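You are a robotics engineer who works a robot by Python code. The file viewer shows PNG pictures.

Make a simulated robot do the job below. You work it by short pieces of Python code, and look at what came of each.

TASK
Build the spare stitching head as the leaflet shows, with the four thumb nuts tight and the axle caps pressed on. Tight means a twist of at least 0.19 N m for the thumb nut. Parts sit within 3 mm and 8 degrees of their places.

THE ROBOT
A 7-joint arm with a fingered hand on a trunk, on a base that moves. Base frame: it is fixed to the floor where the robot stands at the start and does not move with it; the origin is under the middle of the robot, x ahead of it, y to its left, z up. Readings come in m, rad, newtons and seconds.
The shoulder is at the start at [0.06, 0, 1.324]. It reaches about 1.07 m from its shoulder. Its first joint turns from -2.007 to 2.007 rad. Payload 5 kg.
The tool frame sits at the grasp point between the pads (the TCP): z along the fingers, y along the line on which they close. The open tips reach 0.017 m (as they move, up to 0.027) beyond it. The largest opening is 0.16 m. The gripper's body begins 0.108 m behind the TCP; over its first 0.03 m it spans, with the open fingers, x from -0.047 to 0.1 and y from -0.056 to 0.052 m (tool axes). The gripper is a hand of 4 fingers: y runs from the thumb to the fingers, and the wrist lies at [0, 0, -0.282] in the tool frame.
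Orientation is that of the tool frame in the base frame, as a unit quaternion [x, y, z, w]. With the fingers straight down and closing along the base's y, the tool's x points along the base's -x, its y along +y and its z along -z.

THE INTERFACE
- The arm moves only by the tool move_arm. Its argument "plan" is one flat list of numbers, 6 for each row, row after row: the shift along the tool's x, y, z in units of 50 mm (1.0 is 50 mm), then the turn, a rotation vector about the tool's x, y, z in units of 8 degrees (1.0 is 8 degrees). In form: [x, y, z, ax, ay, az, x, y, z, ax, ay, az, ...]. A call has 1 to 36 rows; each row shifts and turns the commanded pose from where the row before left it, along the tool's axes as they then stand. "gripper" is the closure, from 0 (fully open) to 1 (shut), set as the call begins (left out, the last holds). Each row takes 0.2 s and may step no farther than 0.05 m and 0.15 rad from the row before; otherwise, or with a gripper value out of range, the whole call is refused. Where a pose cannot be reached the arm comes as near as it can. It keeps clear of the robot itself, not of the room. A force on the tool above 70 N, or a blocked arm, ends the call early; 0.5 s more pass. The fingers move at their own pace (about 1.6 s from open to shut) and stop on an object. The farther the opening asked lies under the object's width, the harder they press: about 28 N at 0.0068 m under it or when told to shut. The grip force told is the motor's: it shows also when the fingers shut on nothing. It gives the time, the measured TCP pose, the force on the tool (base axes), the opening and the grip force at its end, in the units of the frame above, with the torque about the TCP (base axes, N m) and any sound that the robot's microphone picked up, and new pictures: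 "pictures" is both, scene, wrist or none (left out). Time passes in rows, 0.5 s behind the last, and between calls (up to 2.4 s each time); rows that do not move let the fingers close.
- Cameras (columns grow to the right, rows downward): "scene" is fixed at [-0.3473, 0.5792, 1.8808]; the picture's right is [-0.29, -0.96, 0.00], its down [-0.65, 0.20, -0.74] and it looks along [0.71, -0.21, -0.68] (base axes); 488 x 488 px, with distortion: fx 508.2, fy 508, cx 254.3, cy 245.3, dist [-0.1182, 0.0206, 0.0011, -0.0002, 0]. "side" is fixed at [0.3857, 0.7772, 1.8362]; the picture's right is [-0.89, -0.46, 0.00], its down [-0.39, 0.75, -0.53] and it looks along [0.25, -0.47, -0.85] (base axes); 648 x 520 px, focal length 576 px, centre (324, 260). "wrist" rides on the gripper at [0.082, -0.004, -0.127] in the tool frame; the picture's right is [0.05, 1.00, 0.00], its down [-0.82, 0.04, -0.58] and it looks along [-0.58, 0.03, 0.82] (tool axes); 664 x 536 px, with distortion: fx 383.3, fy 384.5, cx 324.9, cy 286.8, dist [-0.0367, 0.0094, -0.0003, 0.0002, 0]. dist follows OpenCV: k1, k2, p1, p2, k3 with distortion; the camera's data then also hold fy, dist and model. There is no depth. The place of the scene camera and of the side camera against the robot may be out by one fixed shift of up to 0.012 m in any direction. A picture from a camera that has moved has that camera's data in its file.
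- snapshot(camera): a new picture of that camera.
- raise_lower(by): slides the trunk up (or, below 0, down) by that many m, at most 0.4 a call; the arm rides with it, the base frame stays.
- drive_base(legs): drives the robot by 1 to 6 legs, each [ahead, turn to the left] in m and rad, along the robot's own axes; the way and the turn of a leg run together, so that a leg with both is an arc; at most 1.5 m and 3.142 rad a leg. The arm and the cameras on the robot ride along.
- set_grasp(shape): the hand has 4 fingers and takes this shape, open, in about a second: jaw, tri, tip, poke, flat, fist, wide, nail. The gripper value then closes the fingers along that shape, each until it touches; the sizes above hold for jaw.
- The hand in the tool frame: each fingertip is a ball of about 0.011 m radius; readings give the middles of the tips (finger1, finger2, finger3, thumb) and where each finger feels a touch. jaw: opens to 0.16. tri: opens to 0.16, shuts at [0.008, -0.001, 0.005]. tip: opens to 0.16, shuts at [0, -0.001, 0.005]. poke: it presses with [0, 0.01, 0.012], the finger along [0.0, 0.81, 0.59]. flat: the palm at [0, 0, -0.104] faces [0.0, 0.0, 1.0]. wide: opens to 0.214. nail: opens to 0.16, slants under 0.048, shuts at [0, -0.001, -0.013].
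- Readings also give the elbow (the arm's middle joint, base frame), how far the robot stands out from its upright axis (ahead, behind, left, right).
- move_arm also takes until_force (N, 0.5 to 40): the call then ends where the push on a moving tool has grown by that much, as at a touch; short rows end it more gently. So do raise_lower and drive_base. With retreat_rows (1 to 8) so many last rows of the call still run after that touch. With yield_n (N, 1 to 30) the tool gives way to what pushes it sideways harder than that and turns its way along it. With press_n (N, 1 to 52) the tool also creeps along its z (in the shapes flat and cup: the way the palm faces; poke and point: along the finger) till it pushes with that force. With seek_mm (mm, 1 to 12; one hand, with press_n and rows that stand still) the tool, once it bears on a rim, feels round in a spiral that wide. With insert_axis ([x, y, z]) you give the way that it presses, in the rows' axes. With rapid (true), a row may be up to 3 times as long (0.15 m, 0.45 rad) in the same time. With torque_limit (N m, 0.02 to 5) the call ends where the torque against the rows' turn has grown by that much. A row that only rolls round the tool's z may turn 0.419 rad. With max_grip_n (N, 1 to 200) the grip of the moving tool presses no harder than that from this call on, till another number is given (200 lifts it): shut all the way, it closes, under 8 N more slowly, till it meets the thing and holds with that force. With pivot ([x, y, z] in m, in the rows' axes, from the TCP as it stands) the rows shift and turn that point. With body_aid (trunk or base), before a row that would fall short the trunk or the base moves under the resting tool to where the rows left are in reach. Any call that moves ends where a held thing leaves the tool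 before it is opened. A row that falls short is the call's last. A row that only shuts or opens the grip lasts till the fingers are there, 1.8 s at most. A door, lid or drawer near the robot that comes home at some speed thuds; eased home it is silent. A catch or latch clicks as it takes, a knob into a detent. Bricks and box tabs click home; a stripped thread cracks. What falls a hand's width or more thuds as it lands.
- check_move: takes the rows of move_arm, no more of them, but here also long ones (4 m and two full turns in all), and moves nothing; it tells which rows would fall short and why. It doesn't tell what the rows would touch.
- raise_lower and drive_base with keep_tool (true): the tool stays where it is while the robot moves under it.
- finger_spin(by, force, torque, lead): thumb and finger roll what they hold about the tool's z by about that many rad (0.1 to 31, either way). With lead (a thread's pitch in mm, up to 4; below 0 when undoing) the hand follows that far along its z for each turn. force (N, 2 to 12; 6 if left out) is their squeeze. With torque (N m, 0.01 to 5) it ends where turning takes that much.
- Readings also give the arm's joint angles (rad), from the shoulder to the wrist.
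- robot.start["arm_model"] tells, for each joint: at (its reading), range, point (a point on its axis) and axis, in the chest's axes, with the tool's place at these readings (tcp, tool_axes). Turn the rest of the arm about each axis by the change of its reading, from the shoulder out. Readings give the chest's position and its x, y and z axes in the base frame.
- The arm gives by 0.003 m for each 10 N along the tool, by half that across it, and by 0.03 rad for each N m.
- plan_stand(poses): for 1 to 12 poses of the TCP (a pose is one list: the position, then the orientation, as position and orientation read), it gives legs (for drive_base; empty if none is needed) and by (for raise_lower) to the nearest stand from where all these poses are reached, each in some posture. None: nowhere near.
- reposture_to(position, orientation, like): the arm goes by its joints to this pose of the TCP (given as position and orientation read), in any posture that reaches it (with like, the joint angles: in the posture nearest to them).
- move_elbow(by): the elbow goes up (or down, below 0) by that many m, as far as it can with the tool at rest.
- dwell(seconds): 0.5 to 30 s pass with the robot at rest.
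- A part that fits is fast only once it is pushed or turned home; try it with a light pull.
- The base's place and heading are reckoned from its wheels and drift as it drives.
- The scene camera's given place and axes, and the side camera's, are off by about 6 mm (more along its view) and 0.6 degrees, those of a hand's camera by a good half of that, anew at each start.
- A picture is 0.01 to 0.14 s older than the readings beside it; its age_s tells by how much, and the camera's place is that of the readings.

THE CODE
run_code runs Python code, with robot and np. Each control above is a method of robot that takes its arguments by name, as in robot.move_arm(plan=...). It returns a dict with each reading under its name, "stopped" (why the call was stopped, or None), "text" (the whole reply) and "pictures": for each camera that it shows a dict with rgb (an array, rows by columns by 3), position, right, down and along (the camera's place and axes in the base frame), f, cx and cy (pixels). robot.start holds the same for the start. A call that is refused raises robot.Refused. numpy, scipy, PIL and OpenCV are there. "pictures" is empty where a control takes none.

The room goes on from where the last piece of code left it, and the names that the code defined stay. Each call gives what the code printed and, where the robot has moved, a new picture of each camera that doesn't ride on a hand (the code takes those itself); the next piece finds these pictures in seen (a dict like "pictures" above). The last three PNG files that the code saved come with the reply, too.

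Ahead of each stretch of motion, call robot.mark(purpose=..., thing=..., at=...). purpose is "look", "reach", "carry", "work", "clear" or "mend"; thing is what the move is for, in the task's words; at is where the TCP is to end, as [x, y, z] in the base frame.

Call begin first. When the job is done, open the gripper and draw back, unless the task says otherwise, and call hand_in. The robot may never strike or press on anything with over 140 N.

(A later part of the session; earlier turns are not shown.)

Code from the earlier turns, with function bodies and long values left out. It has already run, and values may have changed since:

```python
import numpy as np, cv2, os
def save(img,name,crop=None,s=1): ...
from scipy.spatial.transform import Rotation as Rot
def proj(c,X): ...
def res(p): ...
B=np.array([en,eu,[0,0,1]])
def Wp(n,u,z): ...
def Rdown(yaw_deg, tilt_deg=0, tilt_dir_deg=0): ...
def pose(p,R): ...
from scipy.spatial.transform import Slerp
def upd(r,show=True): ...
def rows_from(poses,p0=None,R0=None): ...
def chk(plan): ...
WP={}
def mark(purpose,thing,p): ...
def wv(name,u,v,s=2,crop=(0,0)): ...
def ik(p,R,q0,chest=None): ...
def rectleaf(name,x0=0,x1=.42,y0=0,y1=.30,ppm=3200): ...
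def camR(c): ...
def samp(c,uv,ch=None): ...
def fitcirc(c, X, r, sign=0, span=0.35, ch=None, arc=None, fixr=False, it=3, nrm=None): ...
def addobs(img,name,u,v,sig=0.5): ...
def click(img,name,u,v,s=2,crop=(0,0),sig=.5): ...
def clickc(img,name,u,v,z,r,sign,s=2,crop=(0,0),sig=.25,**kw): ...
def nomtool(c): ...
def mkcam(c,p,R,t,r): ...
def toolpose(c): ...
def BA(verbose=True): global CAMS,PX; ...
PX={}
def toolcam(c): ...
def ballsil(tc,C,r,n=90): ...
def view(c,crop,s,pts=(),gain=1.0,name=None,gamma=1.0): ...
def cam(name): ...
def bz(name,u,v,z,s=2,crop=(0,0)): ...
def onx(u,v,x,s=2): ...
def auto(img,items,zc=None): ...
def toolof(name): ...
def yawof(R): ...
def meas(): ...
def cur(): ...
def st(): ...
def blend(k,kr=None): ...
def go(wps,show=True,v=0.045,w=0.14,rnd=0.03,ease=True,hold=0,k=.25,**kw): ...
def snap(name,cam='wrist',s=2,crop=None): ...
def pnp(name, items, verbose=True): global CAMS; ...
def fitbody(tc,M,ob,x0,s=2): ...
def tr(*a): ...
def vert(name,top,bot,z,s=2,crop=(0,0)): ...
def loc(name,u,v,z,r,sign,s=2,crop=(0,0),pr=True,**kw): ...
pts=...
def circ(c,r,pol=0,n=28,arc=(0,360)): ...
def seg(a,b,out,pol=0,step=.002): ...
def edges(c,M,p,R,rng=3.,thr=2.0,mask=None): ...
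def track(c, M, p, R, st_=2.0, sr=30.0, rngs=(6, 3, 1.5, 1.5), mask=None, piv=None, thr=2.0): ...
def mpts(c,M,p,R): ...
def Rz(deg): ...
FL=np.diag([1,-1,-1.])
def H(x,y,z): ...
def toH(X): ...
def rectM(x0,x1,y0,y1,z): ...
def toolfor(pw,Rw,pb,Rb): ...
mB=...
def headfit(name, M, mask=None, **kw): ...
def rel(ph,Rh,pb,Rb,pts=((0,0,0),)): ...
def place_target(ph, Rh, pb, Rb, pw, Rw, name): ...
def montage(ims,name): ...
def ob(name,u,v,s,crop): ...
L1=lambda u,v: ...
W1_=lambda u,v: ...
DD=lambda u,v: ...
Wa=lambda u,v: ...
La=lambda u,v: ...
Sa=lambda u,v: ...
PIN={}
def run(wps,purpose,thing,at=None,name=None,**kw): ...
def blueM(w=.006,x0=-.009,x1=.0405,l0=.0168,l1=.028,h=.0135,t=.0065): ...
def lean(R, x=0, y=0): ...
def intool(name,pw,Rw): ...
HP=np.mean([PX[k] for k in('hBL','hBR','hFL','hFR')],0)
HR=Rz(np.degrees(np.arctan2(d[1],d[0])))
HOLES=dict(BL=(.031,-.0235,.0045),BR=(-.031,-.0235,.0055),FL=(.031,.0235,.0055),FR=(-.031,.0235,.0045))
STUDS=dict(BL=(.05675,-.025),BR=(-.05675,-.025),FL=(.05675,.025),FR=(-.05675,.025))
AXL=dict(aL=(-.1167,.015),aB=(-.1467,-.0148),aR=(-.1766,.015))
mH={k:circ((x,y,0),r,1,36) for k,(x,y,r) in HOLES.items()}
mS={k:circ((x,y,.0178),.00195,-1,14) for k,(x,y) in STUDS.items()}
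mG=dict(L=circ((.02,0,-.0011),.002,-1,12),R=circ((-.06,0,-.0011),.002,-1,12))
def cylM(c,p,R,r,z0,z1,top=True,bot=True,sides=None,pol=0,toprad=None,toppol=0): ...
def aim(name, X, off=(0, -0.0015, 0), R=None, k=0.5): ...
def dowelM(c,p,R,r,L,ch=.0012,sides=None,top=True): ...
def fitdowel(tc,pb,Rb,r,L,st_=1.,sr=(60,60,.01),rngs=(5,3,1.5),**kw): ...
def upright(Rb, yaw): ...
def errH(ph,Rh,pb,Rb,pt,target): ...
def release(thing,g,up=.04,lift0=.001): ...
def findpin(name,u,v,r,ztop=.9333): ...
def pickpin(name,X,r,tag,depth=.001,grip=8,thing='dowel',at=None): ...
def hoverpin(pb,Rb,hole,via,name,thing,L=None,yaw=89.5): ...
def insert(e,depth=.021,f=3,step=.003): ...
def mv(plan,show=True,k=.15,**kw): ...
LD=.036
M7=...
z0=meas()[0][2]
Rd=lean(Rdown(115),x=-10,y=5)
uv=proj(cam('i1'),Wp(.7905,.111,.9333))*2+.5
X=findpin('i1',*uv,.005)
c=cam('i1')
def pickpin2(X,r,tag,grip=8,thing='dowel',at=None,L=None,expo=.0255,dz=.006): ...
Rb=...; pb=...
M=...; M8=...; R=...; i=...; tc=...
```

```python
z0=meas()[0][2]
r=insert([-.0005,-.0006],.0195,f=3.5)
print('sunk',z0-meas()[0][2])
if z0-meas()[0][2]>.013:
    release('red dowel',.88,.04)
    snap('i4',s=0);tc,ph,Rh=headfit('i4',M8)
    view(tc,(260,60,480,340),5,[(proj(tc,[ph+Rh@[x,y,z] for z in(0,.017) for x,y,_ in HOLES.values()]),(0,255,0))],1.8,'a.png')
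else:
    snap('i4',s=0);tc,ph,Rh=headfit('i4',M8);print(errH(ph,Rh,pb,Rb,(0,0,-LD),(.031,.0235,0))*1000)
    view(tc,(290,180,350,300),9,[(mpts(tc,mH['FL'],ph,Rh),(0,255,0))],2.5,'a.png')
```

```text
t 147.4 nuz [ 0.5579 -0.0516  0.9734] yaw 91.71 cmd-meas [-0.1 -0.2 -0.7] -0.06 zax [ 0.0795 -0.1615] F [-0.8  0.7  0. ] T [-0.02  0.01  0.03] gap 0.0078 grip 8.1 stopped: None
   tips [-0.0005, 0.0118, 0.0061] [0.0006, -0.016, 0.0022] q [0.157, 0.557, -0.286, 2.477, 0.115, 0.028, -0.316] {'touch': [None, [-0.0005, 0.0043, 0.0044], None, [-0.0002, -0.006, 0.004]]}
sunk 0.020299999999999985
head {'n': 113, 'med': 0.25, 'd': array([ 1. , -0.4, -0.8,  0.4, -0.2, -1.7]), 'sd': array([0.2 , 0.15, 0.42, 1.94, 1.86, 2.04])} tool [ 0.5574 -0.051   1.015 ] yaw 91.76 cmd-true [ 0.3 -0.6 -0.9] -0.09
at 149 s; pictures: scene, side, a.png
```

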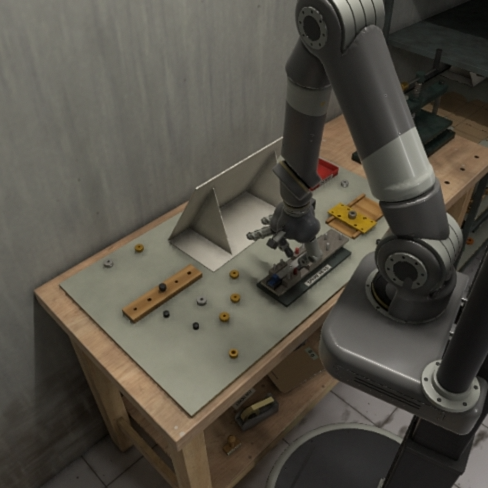

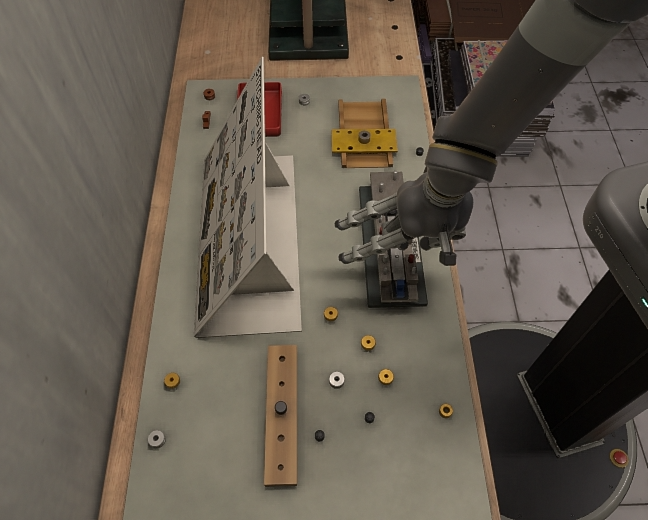

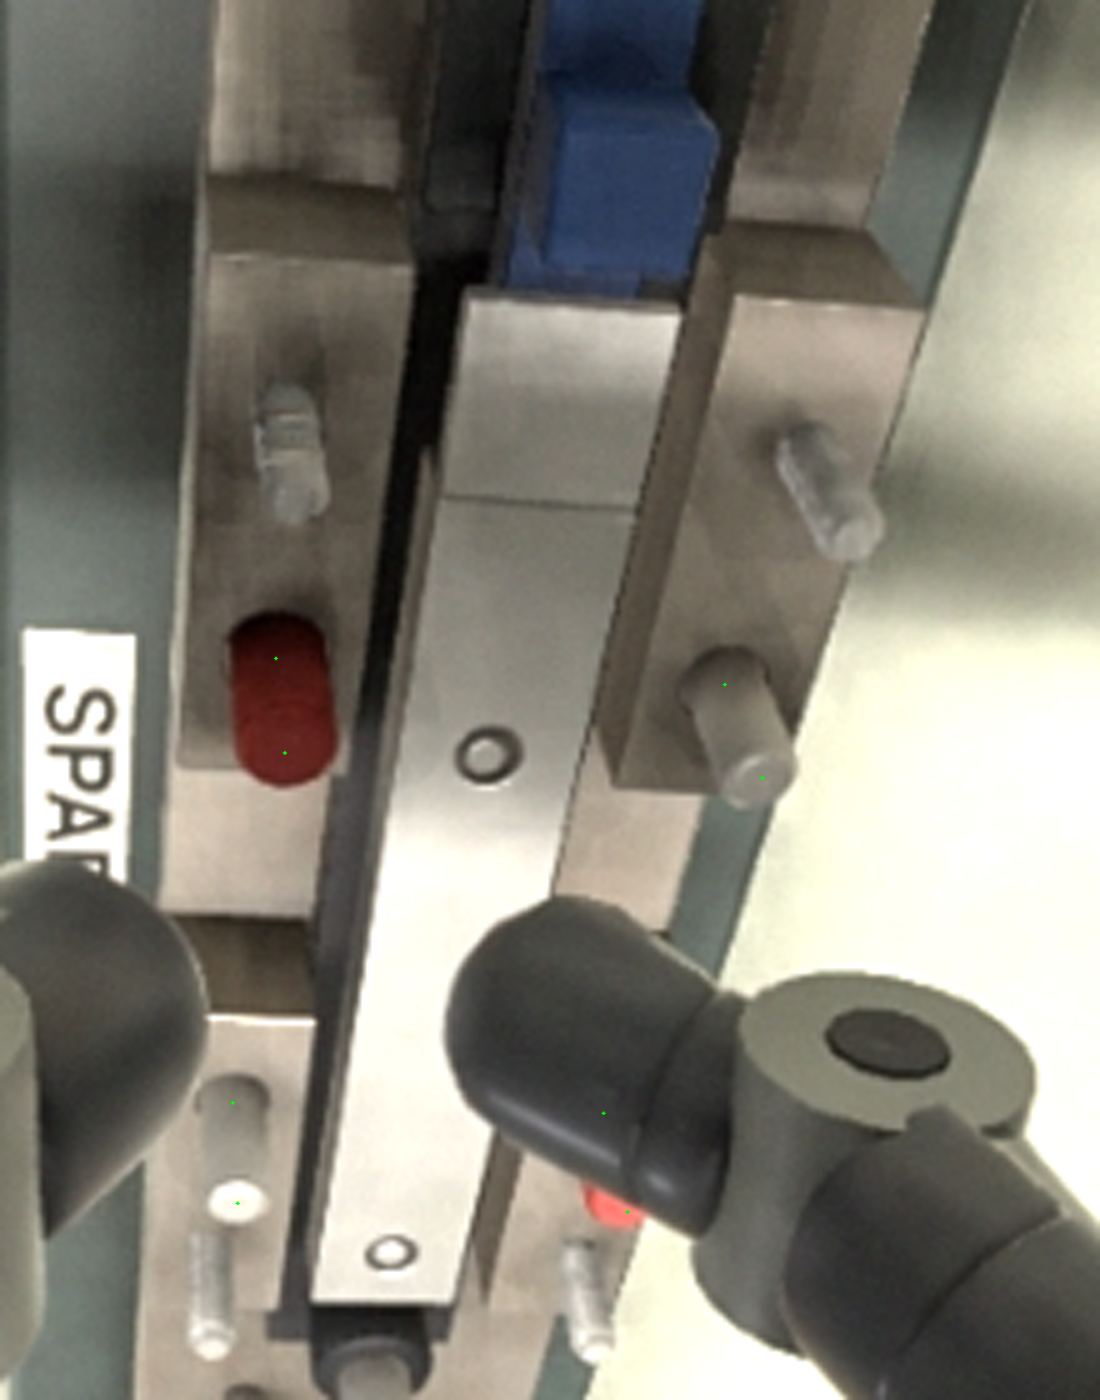

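```python
zc=PX['c1'][2];zh=PX['hub'][2]
hub=loc('g2',289,479,zh,.0069,1);c1=loc('g2',100,131,zc,.0037,1);c2=loc('g2',397,141,zc,.0037,1)
d=B@(c1-c2);yw=np.degrees(np.arctan2(d[1],d[0]))-90;print(yw)
# cover: origin on its top face under the hub, x toward the wall in the rack (to the left on the head)
CH={'c1':(.05675,.025,.0037),'c2':(.05675,-.025,.0037),'c7':(-.05675,.025,.0037),'c8':(-.05675,-.025,.0037),'c3':(.031,.0235,.0058),'c4':(.031,-.0235,.0047),'c5':(-.031,.0235,.0047),'c6':(-.031,-.0235,.0058)}
mC={k:circ((x,y,0),r,1,28) for k,(x,y,r) in CH.items()}
mCe=np.vstack([seg((.0703,-.031,0),(.0703,.031,0),(1,0,0)),seg((-.0703,-.031,0),(-.0703,.031,0),(-1,0,0))]+[seg((a,s*.0327,0),(b,s*.0327,0),(0,s,0)) for s in(1,-1) for a,b in((.025,.069),(-.069,-.04))])
mHub=circ((0,0,.0158),.0069,1,30)
COVER=np.vstack(list(mC.values())+[mCe,mHub])
mark('reach','cover',hub)
upd(robot.set_grasp(shape='nail'),False)
hb=B@hub;Rg=lean(Rdown(yw),y=2)
r=run([(Wp(.58,-.15,1.03),Rdown(65)),(Wp(hb[0],hb[1]+.01,1.0),Rg),(Wp(hb[0],hb[1],.95),Rg)],'reach','cover',hub,'c1',gripper=.77,v=.035,k=0,hold=1)
print(r['fingertips'])
```

```text
g2 [ 0.6139 -0.3938  0.9243] d 13.93 err 0.05 moved 1.1px
g2 [ 0.6716 -0.3704  0.9084] d 7.77 err 0.02 moved 0.7px
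g2 [ 0.6703 -0.4203  0.9084] d 7.77 err 0.04 moved 0.4px
-1.4963537425175133
t 153.8 nuz [ 0.6145 -0.3955  0.9493] yaw -1.26 cmd-meas [-0.6  1.7  0.7] -0.23 zax [-0.0032 -0.0344] F [-0.3  0.3  0.4] T [0.01 0.   0.02] gap 0.0365 grip 0.1 stopped: None
   tips [0.0003, 0.0289, -0.0112] [0.0004, -0.0317, -0.0134] q [0.7, 1.0, -0.536, 1.607, 0.464, 0.815, 0.075] 
[[0.0301, 0.1202, -0.0104], [0.0003, 0.0289, -0.0112], [-0.0296, 0.1253, -0.0157], [0.0004, -0.0317, -0.0134]]
at 154 s; pictures: scene, side, c1.png
```

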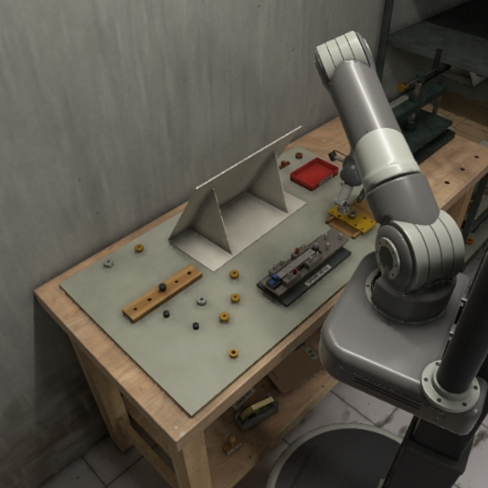

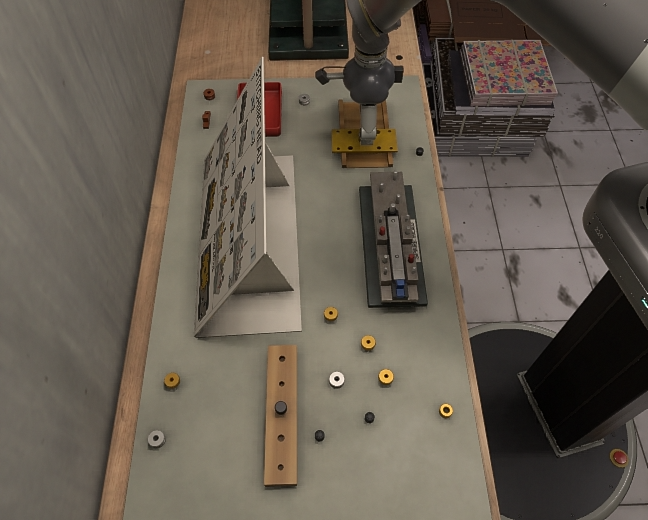

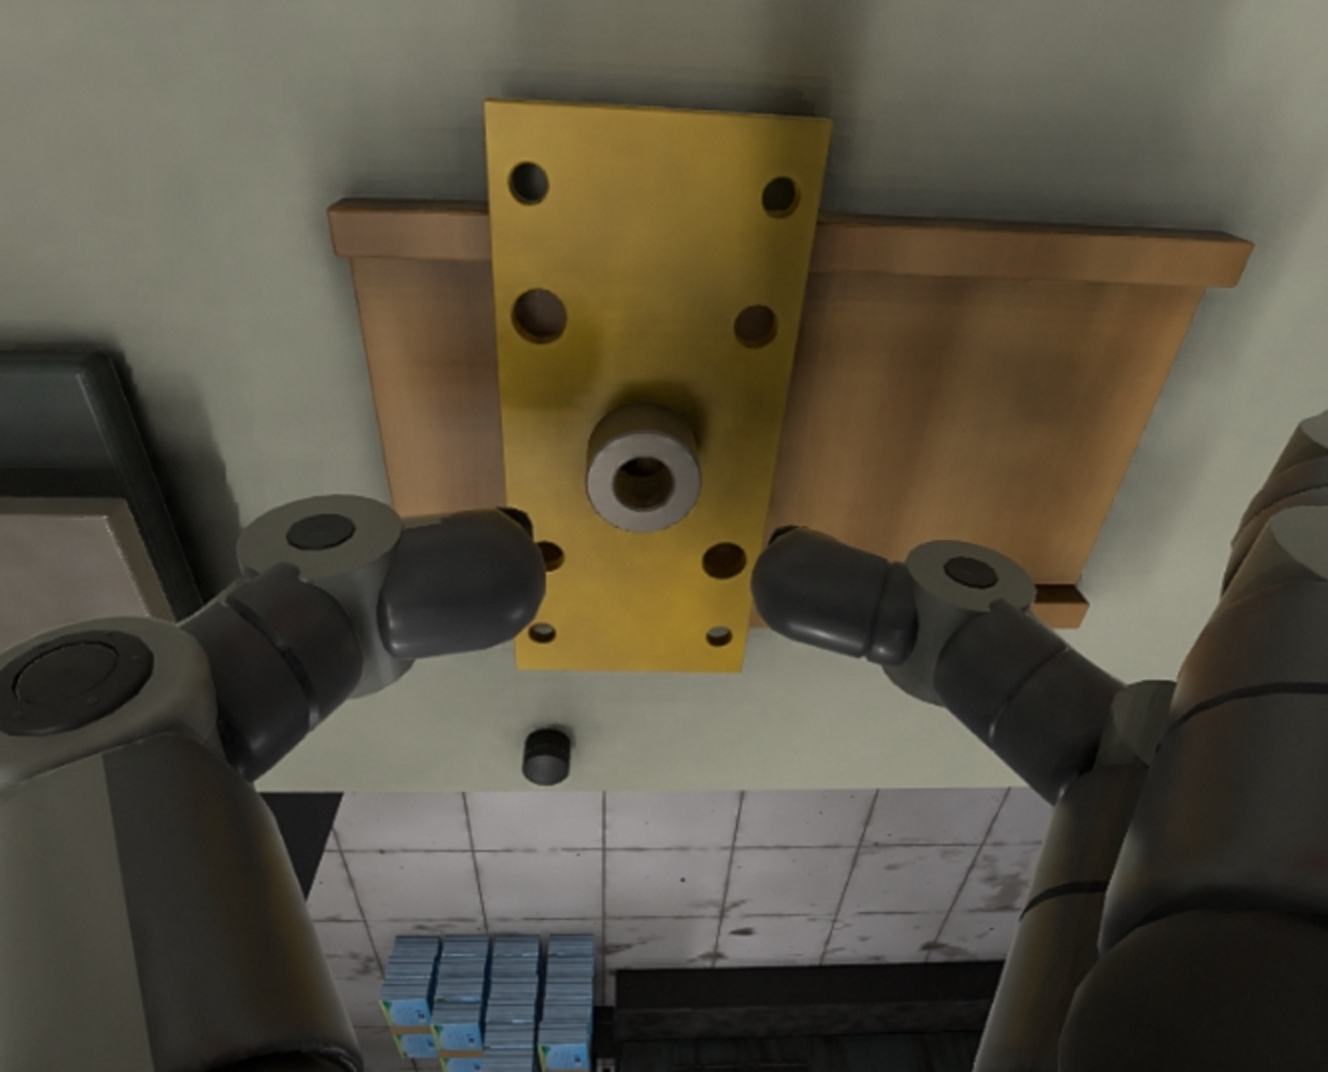

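```python
p0=hub.copy();p0[2]=zc
cp,cR,i=track(cam('c1'),COVER,p0,Rz(yw),st_=np.array([1,1,.3]),sr=np.array([2,2,10]),rngs=(4,2,1.5));print(B@cp,yawof(cR),i)
p,R=cur();g=cp-R@[0,-.0015,0];g[2]=zc
r=go([(g+[0,0,.008],R)],v=.012,k=.2,show=False)
r=go([(g-[0,0,.003],R)],v=.0025,ease=False,until_force=2)
c=snap('c2',s=0);tc=toolcam(c);pb,Rb=intool('c2',cp,cR)
COV2=np.vstack([mC[k] for k in('c1','c2','c3','c4','c7','c8')]+[mCe,mHub])
pb,Rb,i=track(tc,COV2,pb,Rb,st_=np.array([1,1,.5]),sr=np.array([2,2,10]),rngs=(4,2,1.5));print(pb,i)
view(tc,(180,20,500,420),3,[(mpts(tc,COV2,pb,Rb),(255,0,0))],1.3,'a.png')
```

```text
[ 0.6139 -0.3941  0.9088] -1.6127836614286777 {'n': 374, 'med': 0.22, 'd': array([ 0.2, -0.3,  0.4, -0.2,  0.5, -2. ]), 'sd': array([0.06, 0.06, 0.14, 1.76, 1.55, 0.97])}
t 156.8 nuz [ 0.6142 -0.3957  0.9091] yaw -1.37 cmd-meas [-0.3  0.1  0. ] -0.11 zax [-0.0038 -0.0363] F [-0.5 -0.7  1.2] T [ 0.03 -0.01  0.02] gap 0.0364 grip 0.0 stopped: stopped in row 5: the force on the tool changed by as much as was asked; the commanded pose now lies on the row's line, as far along as the tool got
   tips [0.0003, 0.0289, -0.0112] [0.0002, -0.0306, -0.0142] q [0.728, 1.073, -0.497, 1.578, 0.515, 0.754, 0.073] {'touch': [None, None, None, [0.0, -0.0318, -0.0008]], 'stopped in row 5': "the force on the tool changed by as much as was asked; the commanded pose now lies on the row's line, as far along as the tool got"}
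[-0.0004 -0.0013 -0.0002] {'n': 329, 'med': 0.25, 'd': array([ 0.3, -0.3, -0.6, -0.2, -0. , -0.9]), 'sd': array([0.06, 0.05, 0.11, 1.78, 1.28, 0.86])}
at 157 s; pictures: scene, side, a.png
```

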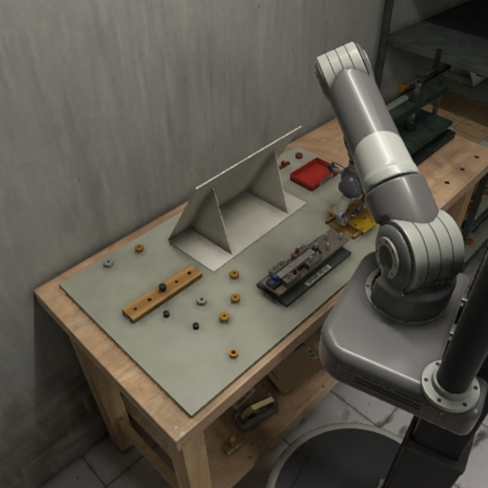

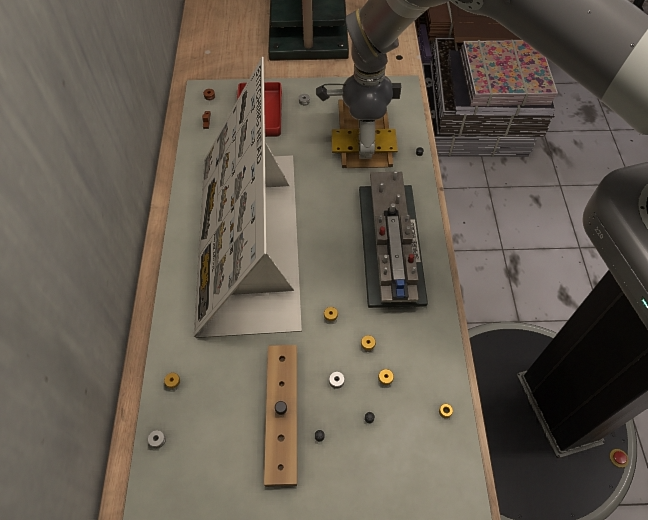

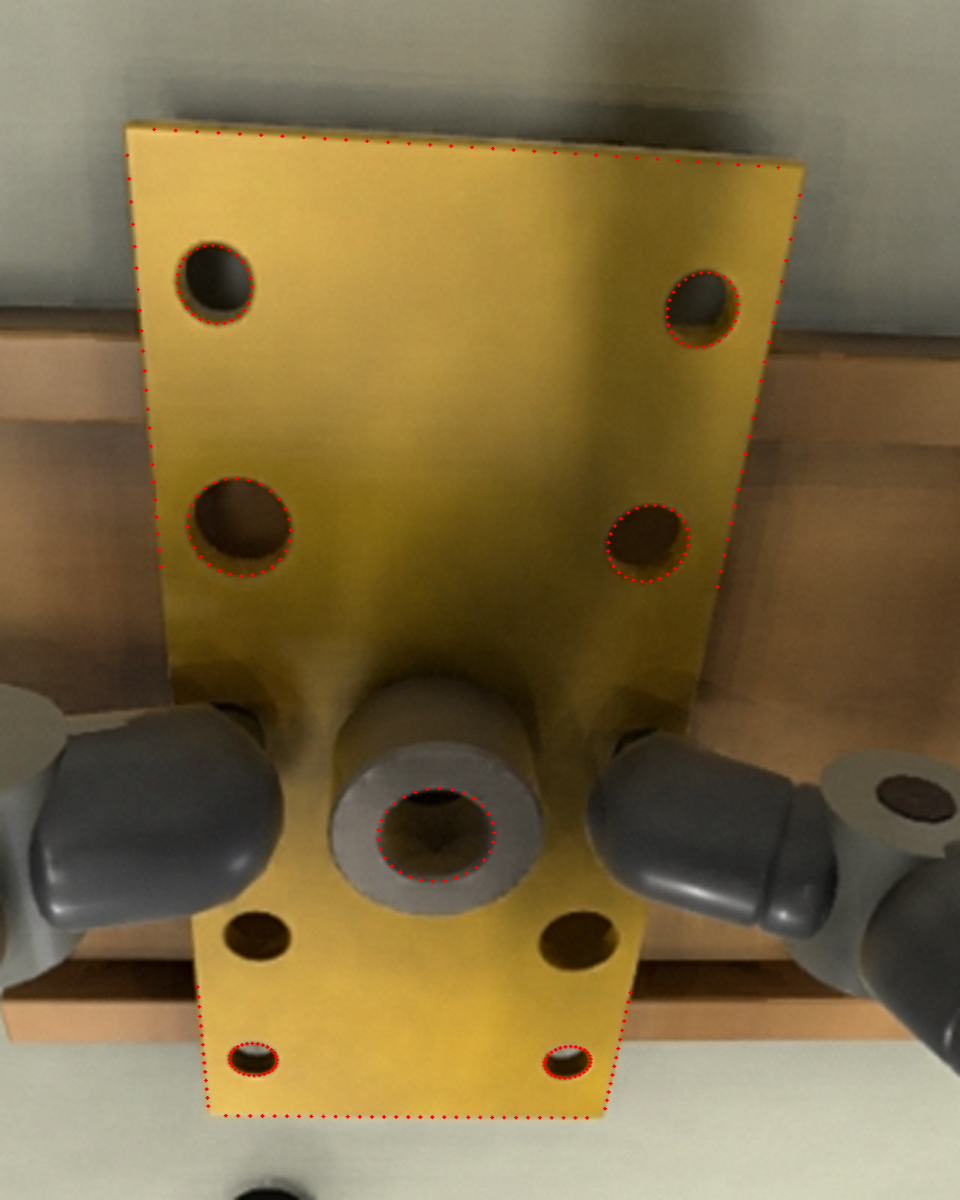

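```python
mark('carry','cover',H(0,0,.005))
p,R=cur()
r=mv(rows_from([(p+[0,0,.0005],R)])+[0]*12,gripper=1,max_grip_n=12,k=0)
p,R=cur();r=go([(p+[0,0,.02],R)],v=.008,k=.1);print(r['fingertips'])
c=snap('c3',s=0);tc=toolcam(c)
pb,Rb,i=track(tc,COV2,pb,Rb,st_=1.5,sr=40,rngs=(8,4,2,1.5));print(pb,np.degrees(Rot.from_matrix(Rb@FL).as_rotvec()),i)
view(tc,(180,20,500,420),3,[(mpts(tc,COV2,pb,Rb),(255,0,0))],1.3,'a.png')
```

```text
t 158.7 nuz [ 0.6142 -0.3956  0.9087] yaw -1.37 cmd-meas [-0.3 -0.   0.9] -0.10 zax [-0.0038 -0.0363] F [-0.4 -1.1  1.5] T [-0.01 -0.03  0.  ] gap 0.0202 grip 11.9 stopped: None
   tips [0.0003, 0.0194, -0.0121] [-0.0001, -0.0239, -0.0141] q [0.728, 1.073, -0.497, 1.578, 0.515, 0.752, 0.073] {'mean force': [0.31, -0.33, -0.03], 'touch': [None, [-0.0008, 0.0122, -0.0119], None, [-0.0011, -0.0148, -0.0141]]}
t 159.9 nuz [ 0.6143 -0.3958  0.9309] yaw -1.37 cmd-meas [-0.4  0.2 -1.3] -0.10 zax [-0.0019 -0.0368] F [-0.5  0.1 -4. ] T [-0.   -0.01  0.  ] gap 0.0199 grip 12.3 stopped: None
   tips [0.0003, 0.0194, -0.0121] [-0.0001, -0.0239, -0.0141] q [0.712, 1.033, -0.515, 1.597, 0.49, 0.78, 0.075] {'touch': [None, [-0.001, 0.0119, -0.0122], None, [-0.0009, -0.0144, -0.014]]}
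[[0.0297, 0.0937, 0.0045], [0.0003, 0.0194, -0.0121], [-0.0298, 0.0947, 0.0053], [-0.0001, -0.0239, -0.0141]]
[-0.0004 -0.0024 -0.0004] [2.5355 0.3789 0.5363] {'n': 320, 'med': 0.25, 'd': array([-0. , -1.1, -0.2,  7.6,  6.4,  5.2]), 'sd': array([0.06, 0.05, 0.13, 3.96, 1.68, 0.96])}
at 160 s; pictures: scene, side, a.png
```

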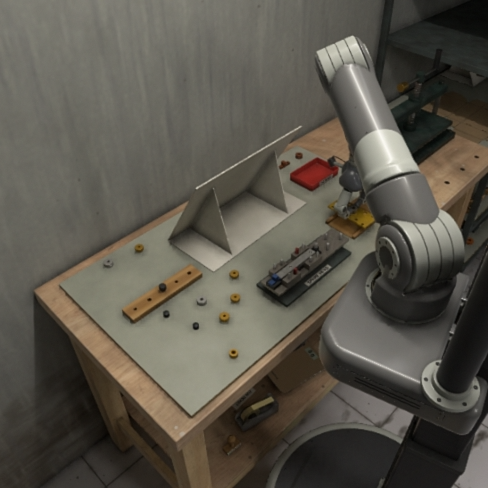

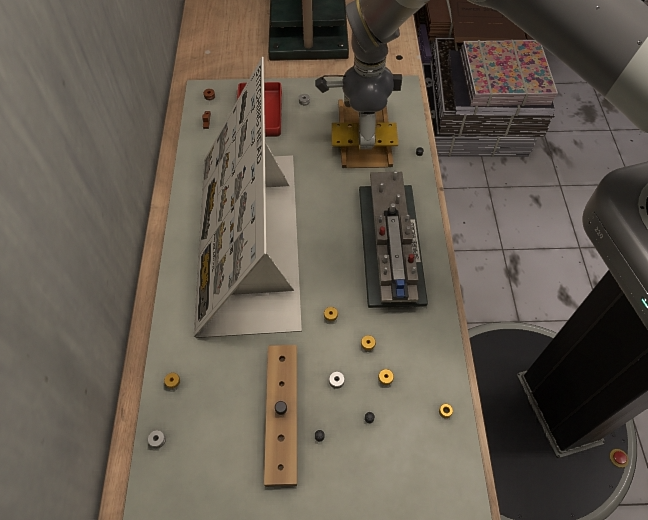

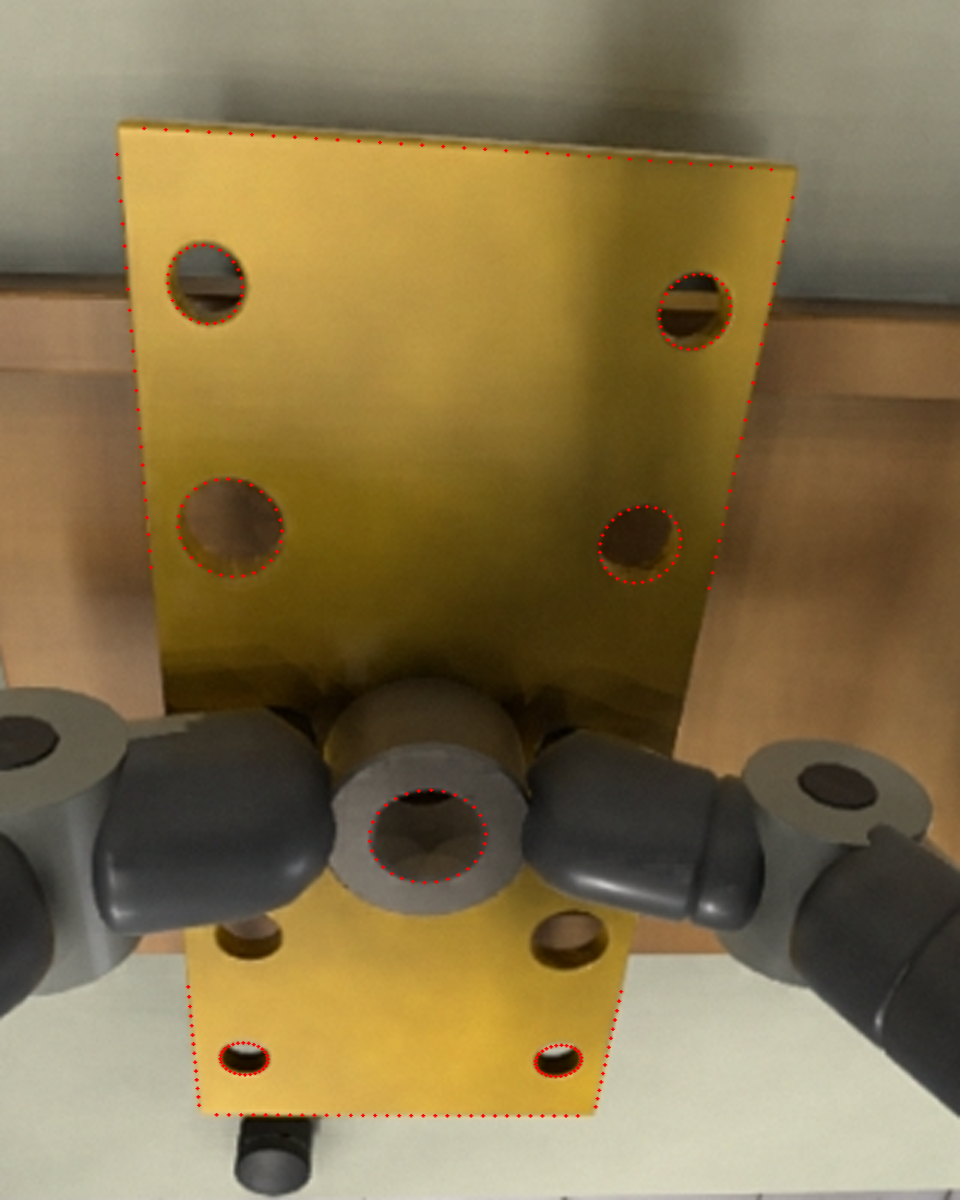

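```python
st()
```

```text
t 159.9 nuz [ 0.6143 -0.3958  0.9309] yaw -1.37 cmd-meas [-0.4  0.1 -1.2] -0.09 zax [-0.0019 -0.0368] F [-0.5  0.1 -4. ] T [-0.   -0.01  0.  ] gap 0.0199 grip 12.3 stopped: None
   tips [0.0003, 0.0194, -0.0121] [-0.0001, -0.0239, -0.0141] q [0.712, 1.033, -0.515, 1.597, 0.49, 0.78, 0.075] {'touch': [None, [-0.001, 0.0119, -0.0122], None, [-0.0009, -0.0144, -0.014]]}
at 160 s; pictures: none, as the robot has not moved
```

```python
snap('t0')
c=robot.snapshot(camera='side')['pictures']['side'];save(c['rgb'],'side.png',None,2)
print(pb,Rb,len(COV2))
```

```text
[-0.0004 -0.0024 -0.0004] [[ 0.9999  0.0092 -0.0068]
 [ 0.0095 -0.999   0.0442]
 [-0.0064 -0.0443 -0.999 ]] 332
at 160 s; pictures: t0.png, side.png
```

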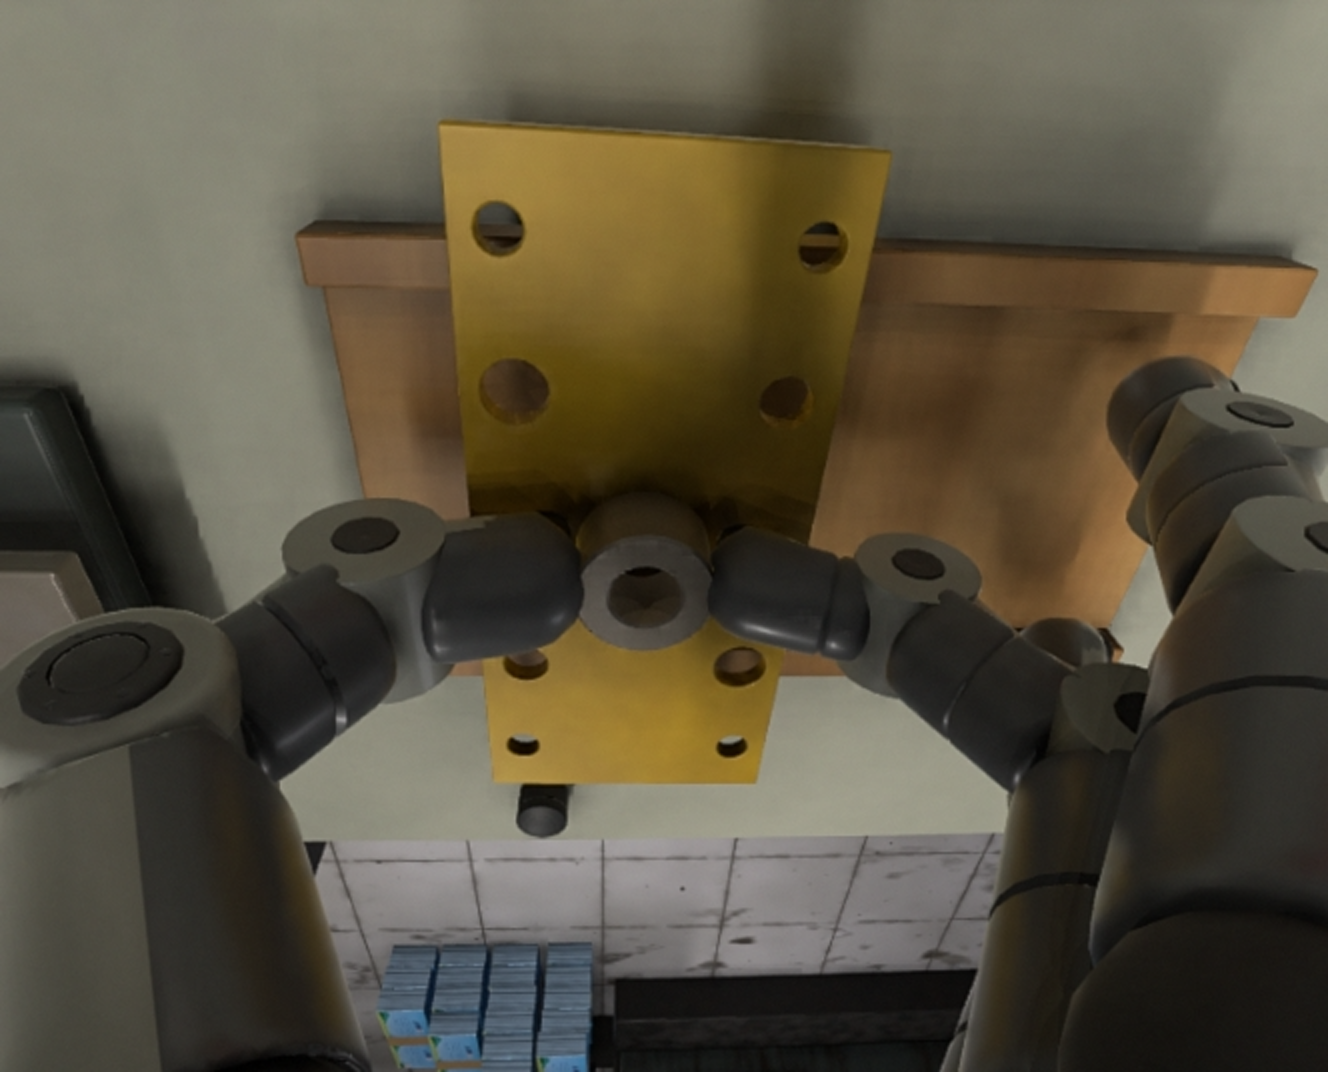

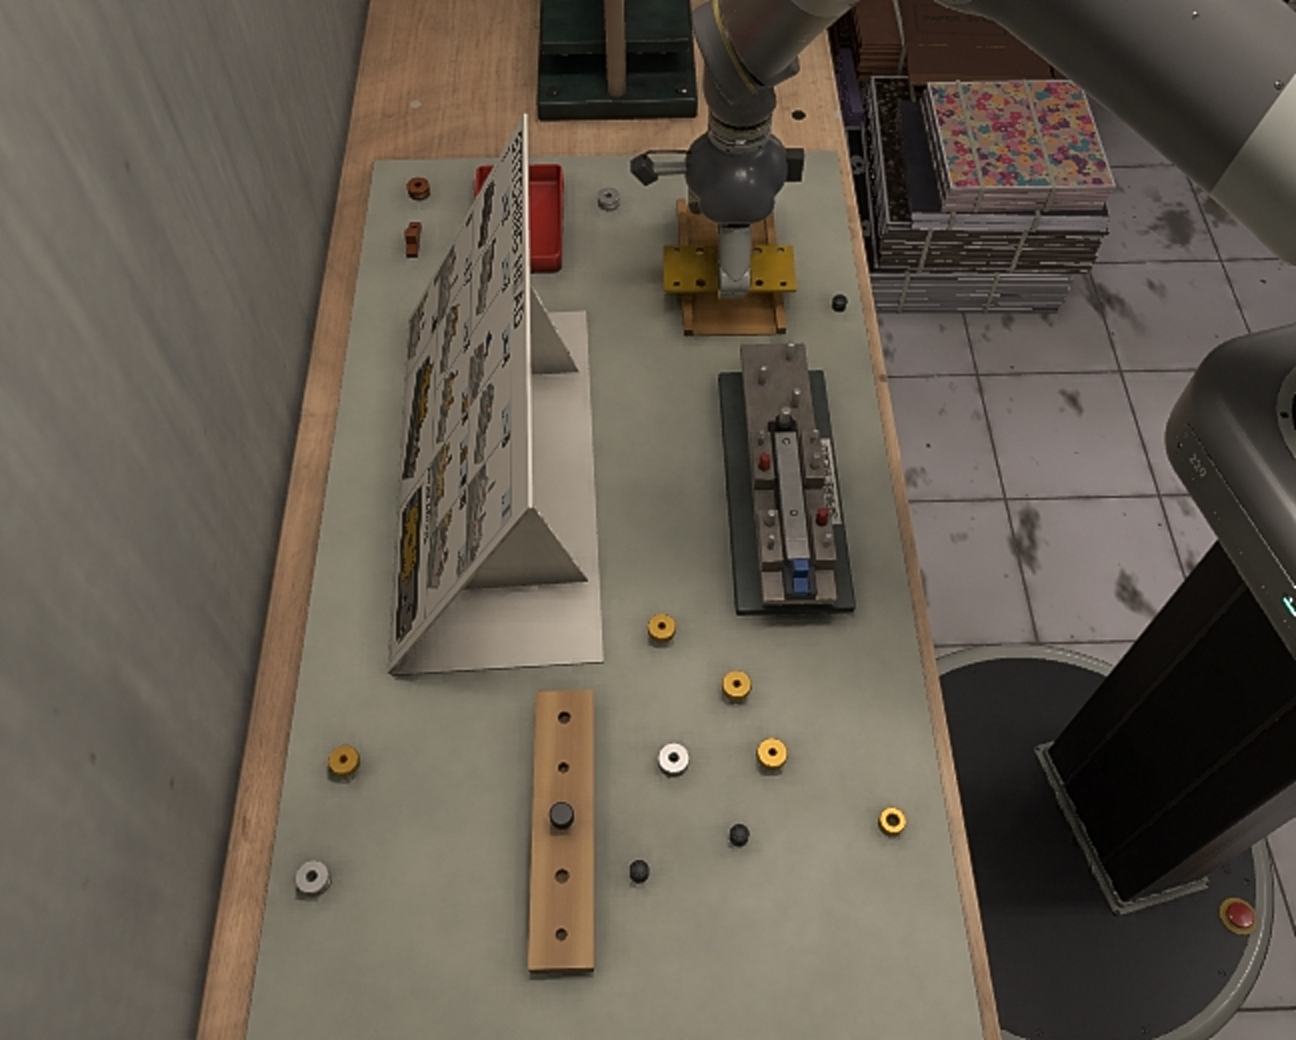

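```python
p,R=cur()
ph_,Rh_=toolfor(H(0,0,0.030),HR,pb,Rb)
Rm=Slerp([0,1],Rot.from_matrix([R,Rh_]))
wps=[(Wp(.612,-.385,1.015),Rm(.12).as_matrix()),(Wp(.585,-.14,1.025),Rm(.92).as_matrix()),(ph_+[0,0,.022],Rh_),(ph_+[0,0,.006],Rh_)]
run(wps,'carry','yellow cover',at=ph_-[0,0,.026],v=.035,w=.11)
go([(ph_,Rh_)],v=.004,ease=False,k=.1)
snap('cv1')
```

```text
t 163.9 nuz [ 0.5817 -0.0819  0.9894] yaw 89.56 cmd-meas [-0.2 -0.9 -0.3] 0.44 zax [ 0.0427 -0.0099] F [ 0.7  0.1 -3.8] T [0.01 0.03 0.01] gap 0.0198 grip 11.7 stopped: None
   tips [0.0003, 0.0194, -0.0121] [-0.0001, -0.0239, -0.0141] q [0.508, 0.527, -0.112, 2.337, 0.19, 0.284, -0.677] {'touch': [None, [-0.0008, 0.0123, -0.0124], None, [-0.0012, -0.0142, -0.0131]]}
t 164.7 nuz [ 0.5816 -0.0831  0.9837] yaw 90.08 cmd-meas [-0.1  0.4 -0.6] -0.07 zax [ 0.0417 -0.008 ] F [ 0.7 -0.5 -3.1] T [-0.02  0.01 -0.01] gap 0.0198 grip 12.4 stopped: None
   tips [0.0003, 0.0194, -0.0121] [-0.0001, -0.0239, -0.0141] q [0.52, 0.543, -0.099, 2.335, 0.195, 0.267, -0.684] {'touch': [None, [-0.0007, 0.0112, -0.0121], None, [-0.0004, -0.0139, -0.0145]]}
at 165 s; pictures: scene, side, cv1.png
```

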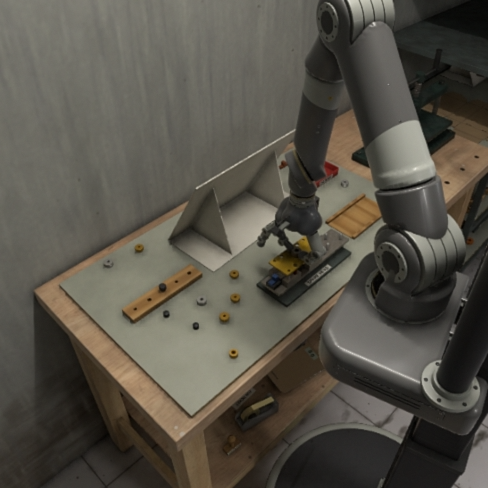

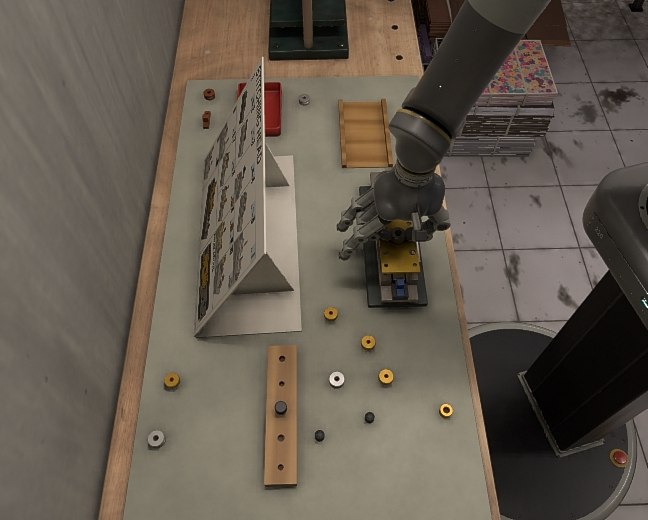

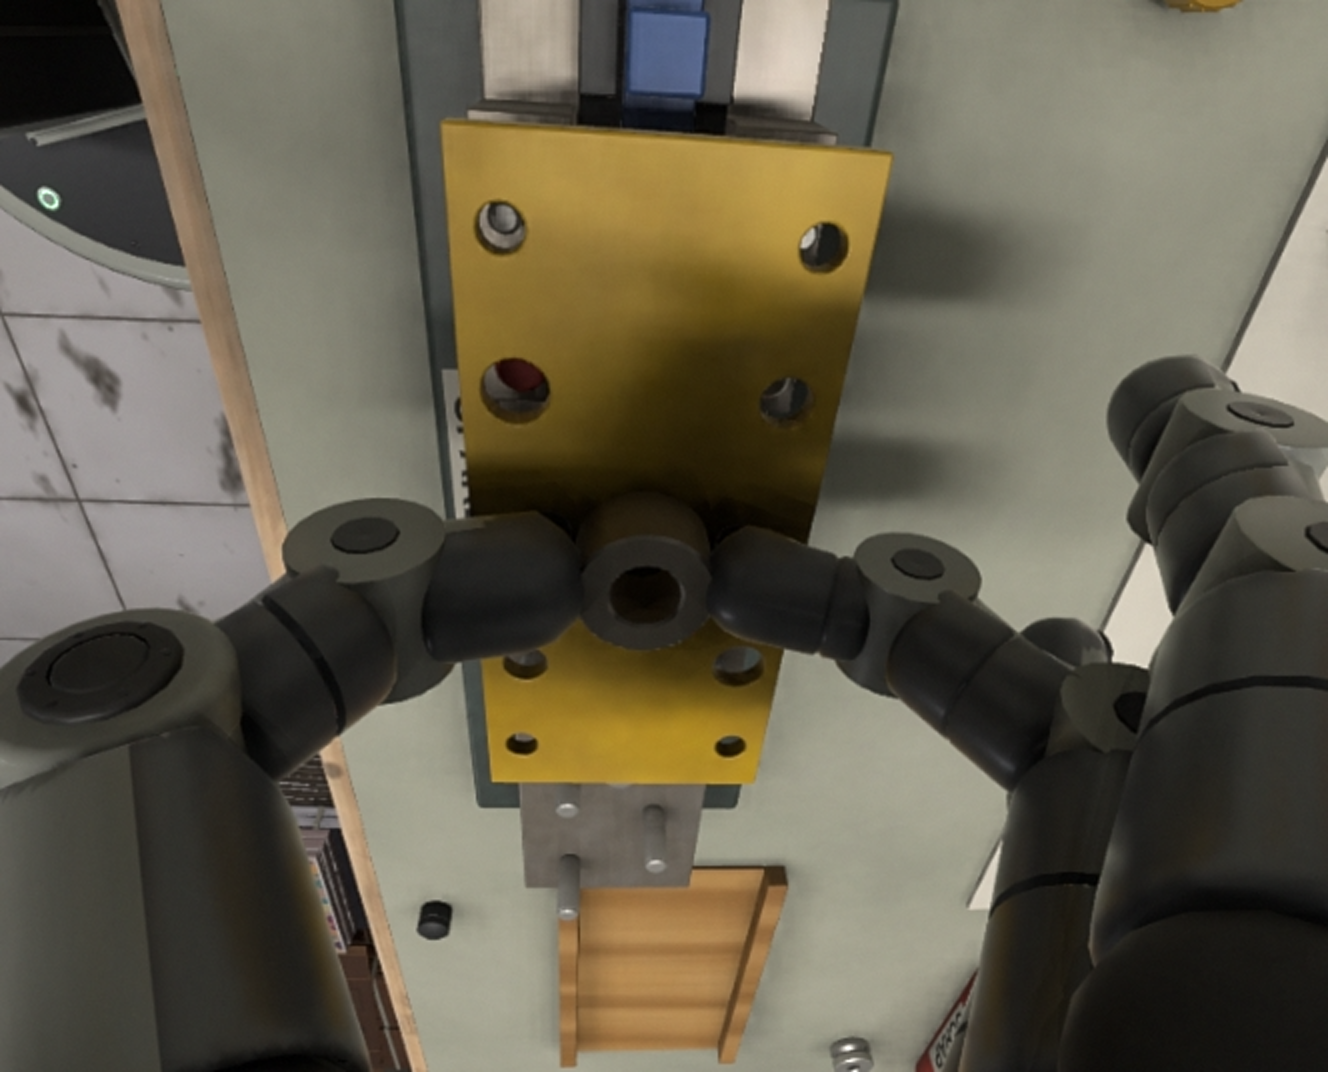

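```python
c=WP['cv1'];tc=toolcam(c)
pb,Rb,i=track(tc,COV2,pb,Rb,st_=1.,sr=20.);print(i,pb)
p,R=toolpose(c);ph,Rh=R.T@(HP-p),R.T@HR
rel(ph,Rh,pb,Rb,[(0,0,0),(.05675,.025,0),(-.05675,-.025,0)])
print([ (k,len(globals()[k])) for k in('mH','mS','mB','mG','M4','M5','M6','M7','M8') if k in globals()])
ax=np.vstack([circ((a[0],a[1],.0024),.003) for a in AXL.values()]) if isinstance(AXL,dict) else np.vstack([circ((a[0],a[1],.0024),.003) for a in AXL])
print(AXL,STUDS)
pts=[(mpts(tc,mH,ph,Rh),(255,0,0)),(mpts(tc,mS,ph,Rh),(0,255,0)),(mpts(tc,ax,ph,Rh),(0,255,255)),(mpts(tc,COV2,pb,Rb),(0,0,255))]
view(c,(190,0,470,230),5,pts,name='a.png',gamma=.8);view(c,(220,310,420,480),6,pts,name='b.png',gamma=.8);0
```

```text
{'n': 329, 'med': 0.24, 'd': array([-0.1, -0. ,  0.4, -0.5, -1.2,  5.7]), 'sd': array([0.05, 0.05, 0.12, 4.14, 1.69, 0.9 ])} [-0.0005 -0.0024  0.    ]
in head: rot [ 0.03  0.08 -0.1 ] [array([ 0.69, -0.18, 30.17]), array([57.49, 24.72, 30.11]), array([-56.1 , -25.08,  30.23])]
[('mH', 4), ('mS', 4), ('mB', 4), ('mG', 2), ('M4', 264), ('M5', 206), ('M6', 250), ('M7', 214), ('M8', 118)]
{'aL': (-0.1167, 0.015), 'aB': (-0.1467, -0.0148), 'aR': (-0.1766, 0.015)} {'BL': (0.05675, -0.025), 'BR': (-0.05675, -0.025), 'FL': (0.05675, 0.025), 'FR': (-0.05675, 0.025)}
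Traceback (most recent call last):
  File "code83", line 8, in <module>
    pts=[(mpts(tc,mH,ph,Rh),(255,0,0)),(mpts(tc,mS,ph,Rh),(0,255,0)),(mpts(tc,ax,ph,Rh),(0,255,255)),(mpts(tc,COV2,pb,Rb),(0,0,255))]
          ~~~~^^^^^^^^^^^^^
  File "code34", line 43, in mpts
    def mpts(c,M,p,R): return proj(c,p+M[:,:3]@R.T)
                                       ~^^^^^^
KeyError: (slice(None, None, None), slice(None, 3, None))
at 165 s; pictures: none, as the robot has not moved
```

```python
print(mH.keys(),mS.keys(),mB.keys(),mG.keys())
vs=lambda d:np.vstack(list(d.values()))
print(mS['FL'][:,:3].round(4)[[0,5]],len(mS['FL']))
pts=[(mpts(tc,vs(mB),ph,Rh),(255,0,0)),(mpts(tc,vs(mS),ph,Rh),(0,255,0)),(mpts(tc,ax,ph,Rh),(0,255,255)),(mpts(tc,COV2,pb,Rb),(0,0,255))]
PL=np.vstack([seg((.072,s*.0325,-.019),(.099,s*.0325,-.019),(0,s,0)) for s in(1,-1)]+[seg((-.195,s*.0325,-.019),(-.14,s*.0325,-.019),(0,s,0)) for s in(1,-1)]+[seg((-.195,-.0325,-.019),(-.195,.0325,-.019),(-1,0,0))])
pts.append((mpts(tc,PL,ph,Rh),(255,0,255)))
view(c,(190,0,470,230),5,pts,name='a.png',gamma=.8);view(c,(220,310,420,480),6,pts,name='b.png',gamma=.8);0
```

```text
dict_keys(['BL', 'BR', 'FL', 'FR']) dict_keys(['BL', 'BR', 'FL', 'FR']) dict_keys(['BL', 'BR', 'FL', 'FR']) dict_keys(['L', 'R'])
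[[0.0587 0.025  0.0178]
 [0.0555 0.0265 0.0178]] 14
at 165 s; pictures: a.png, b.png
```

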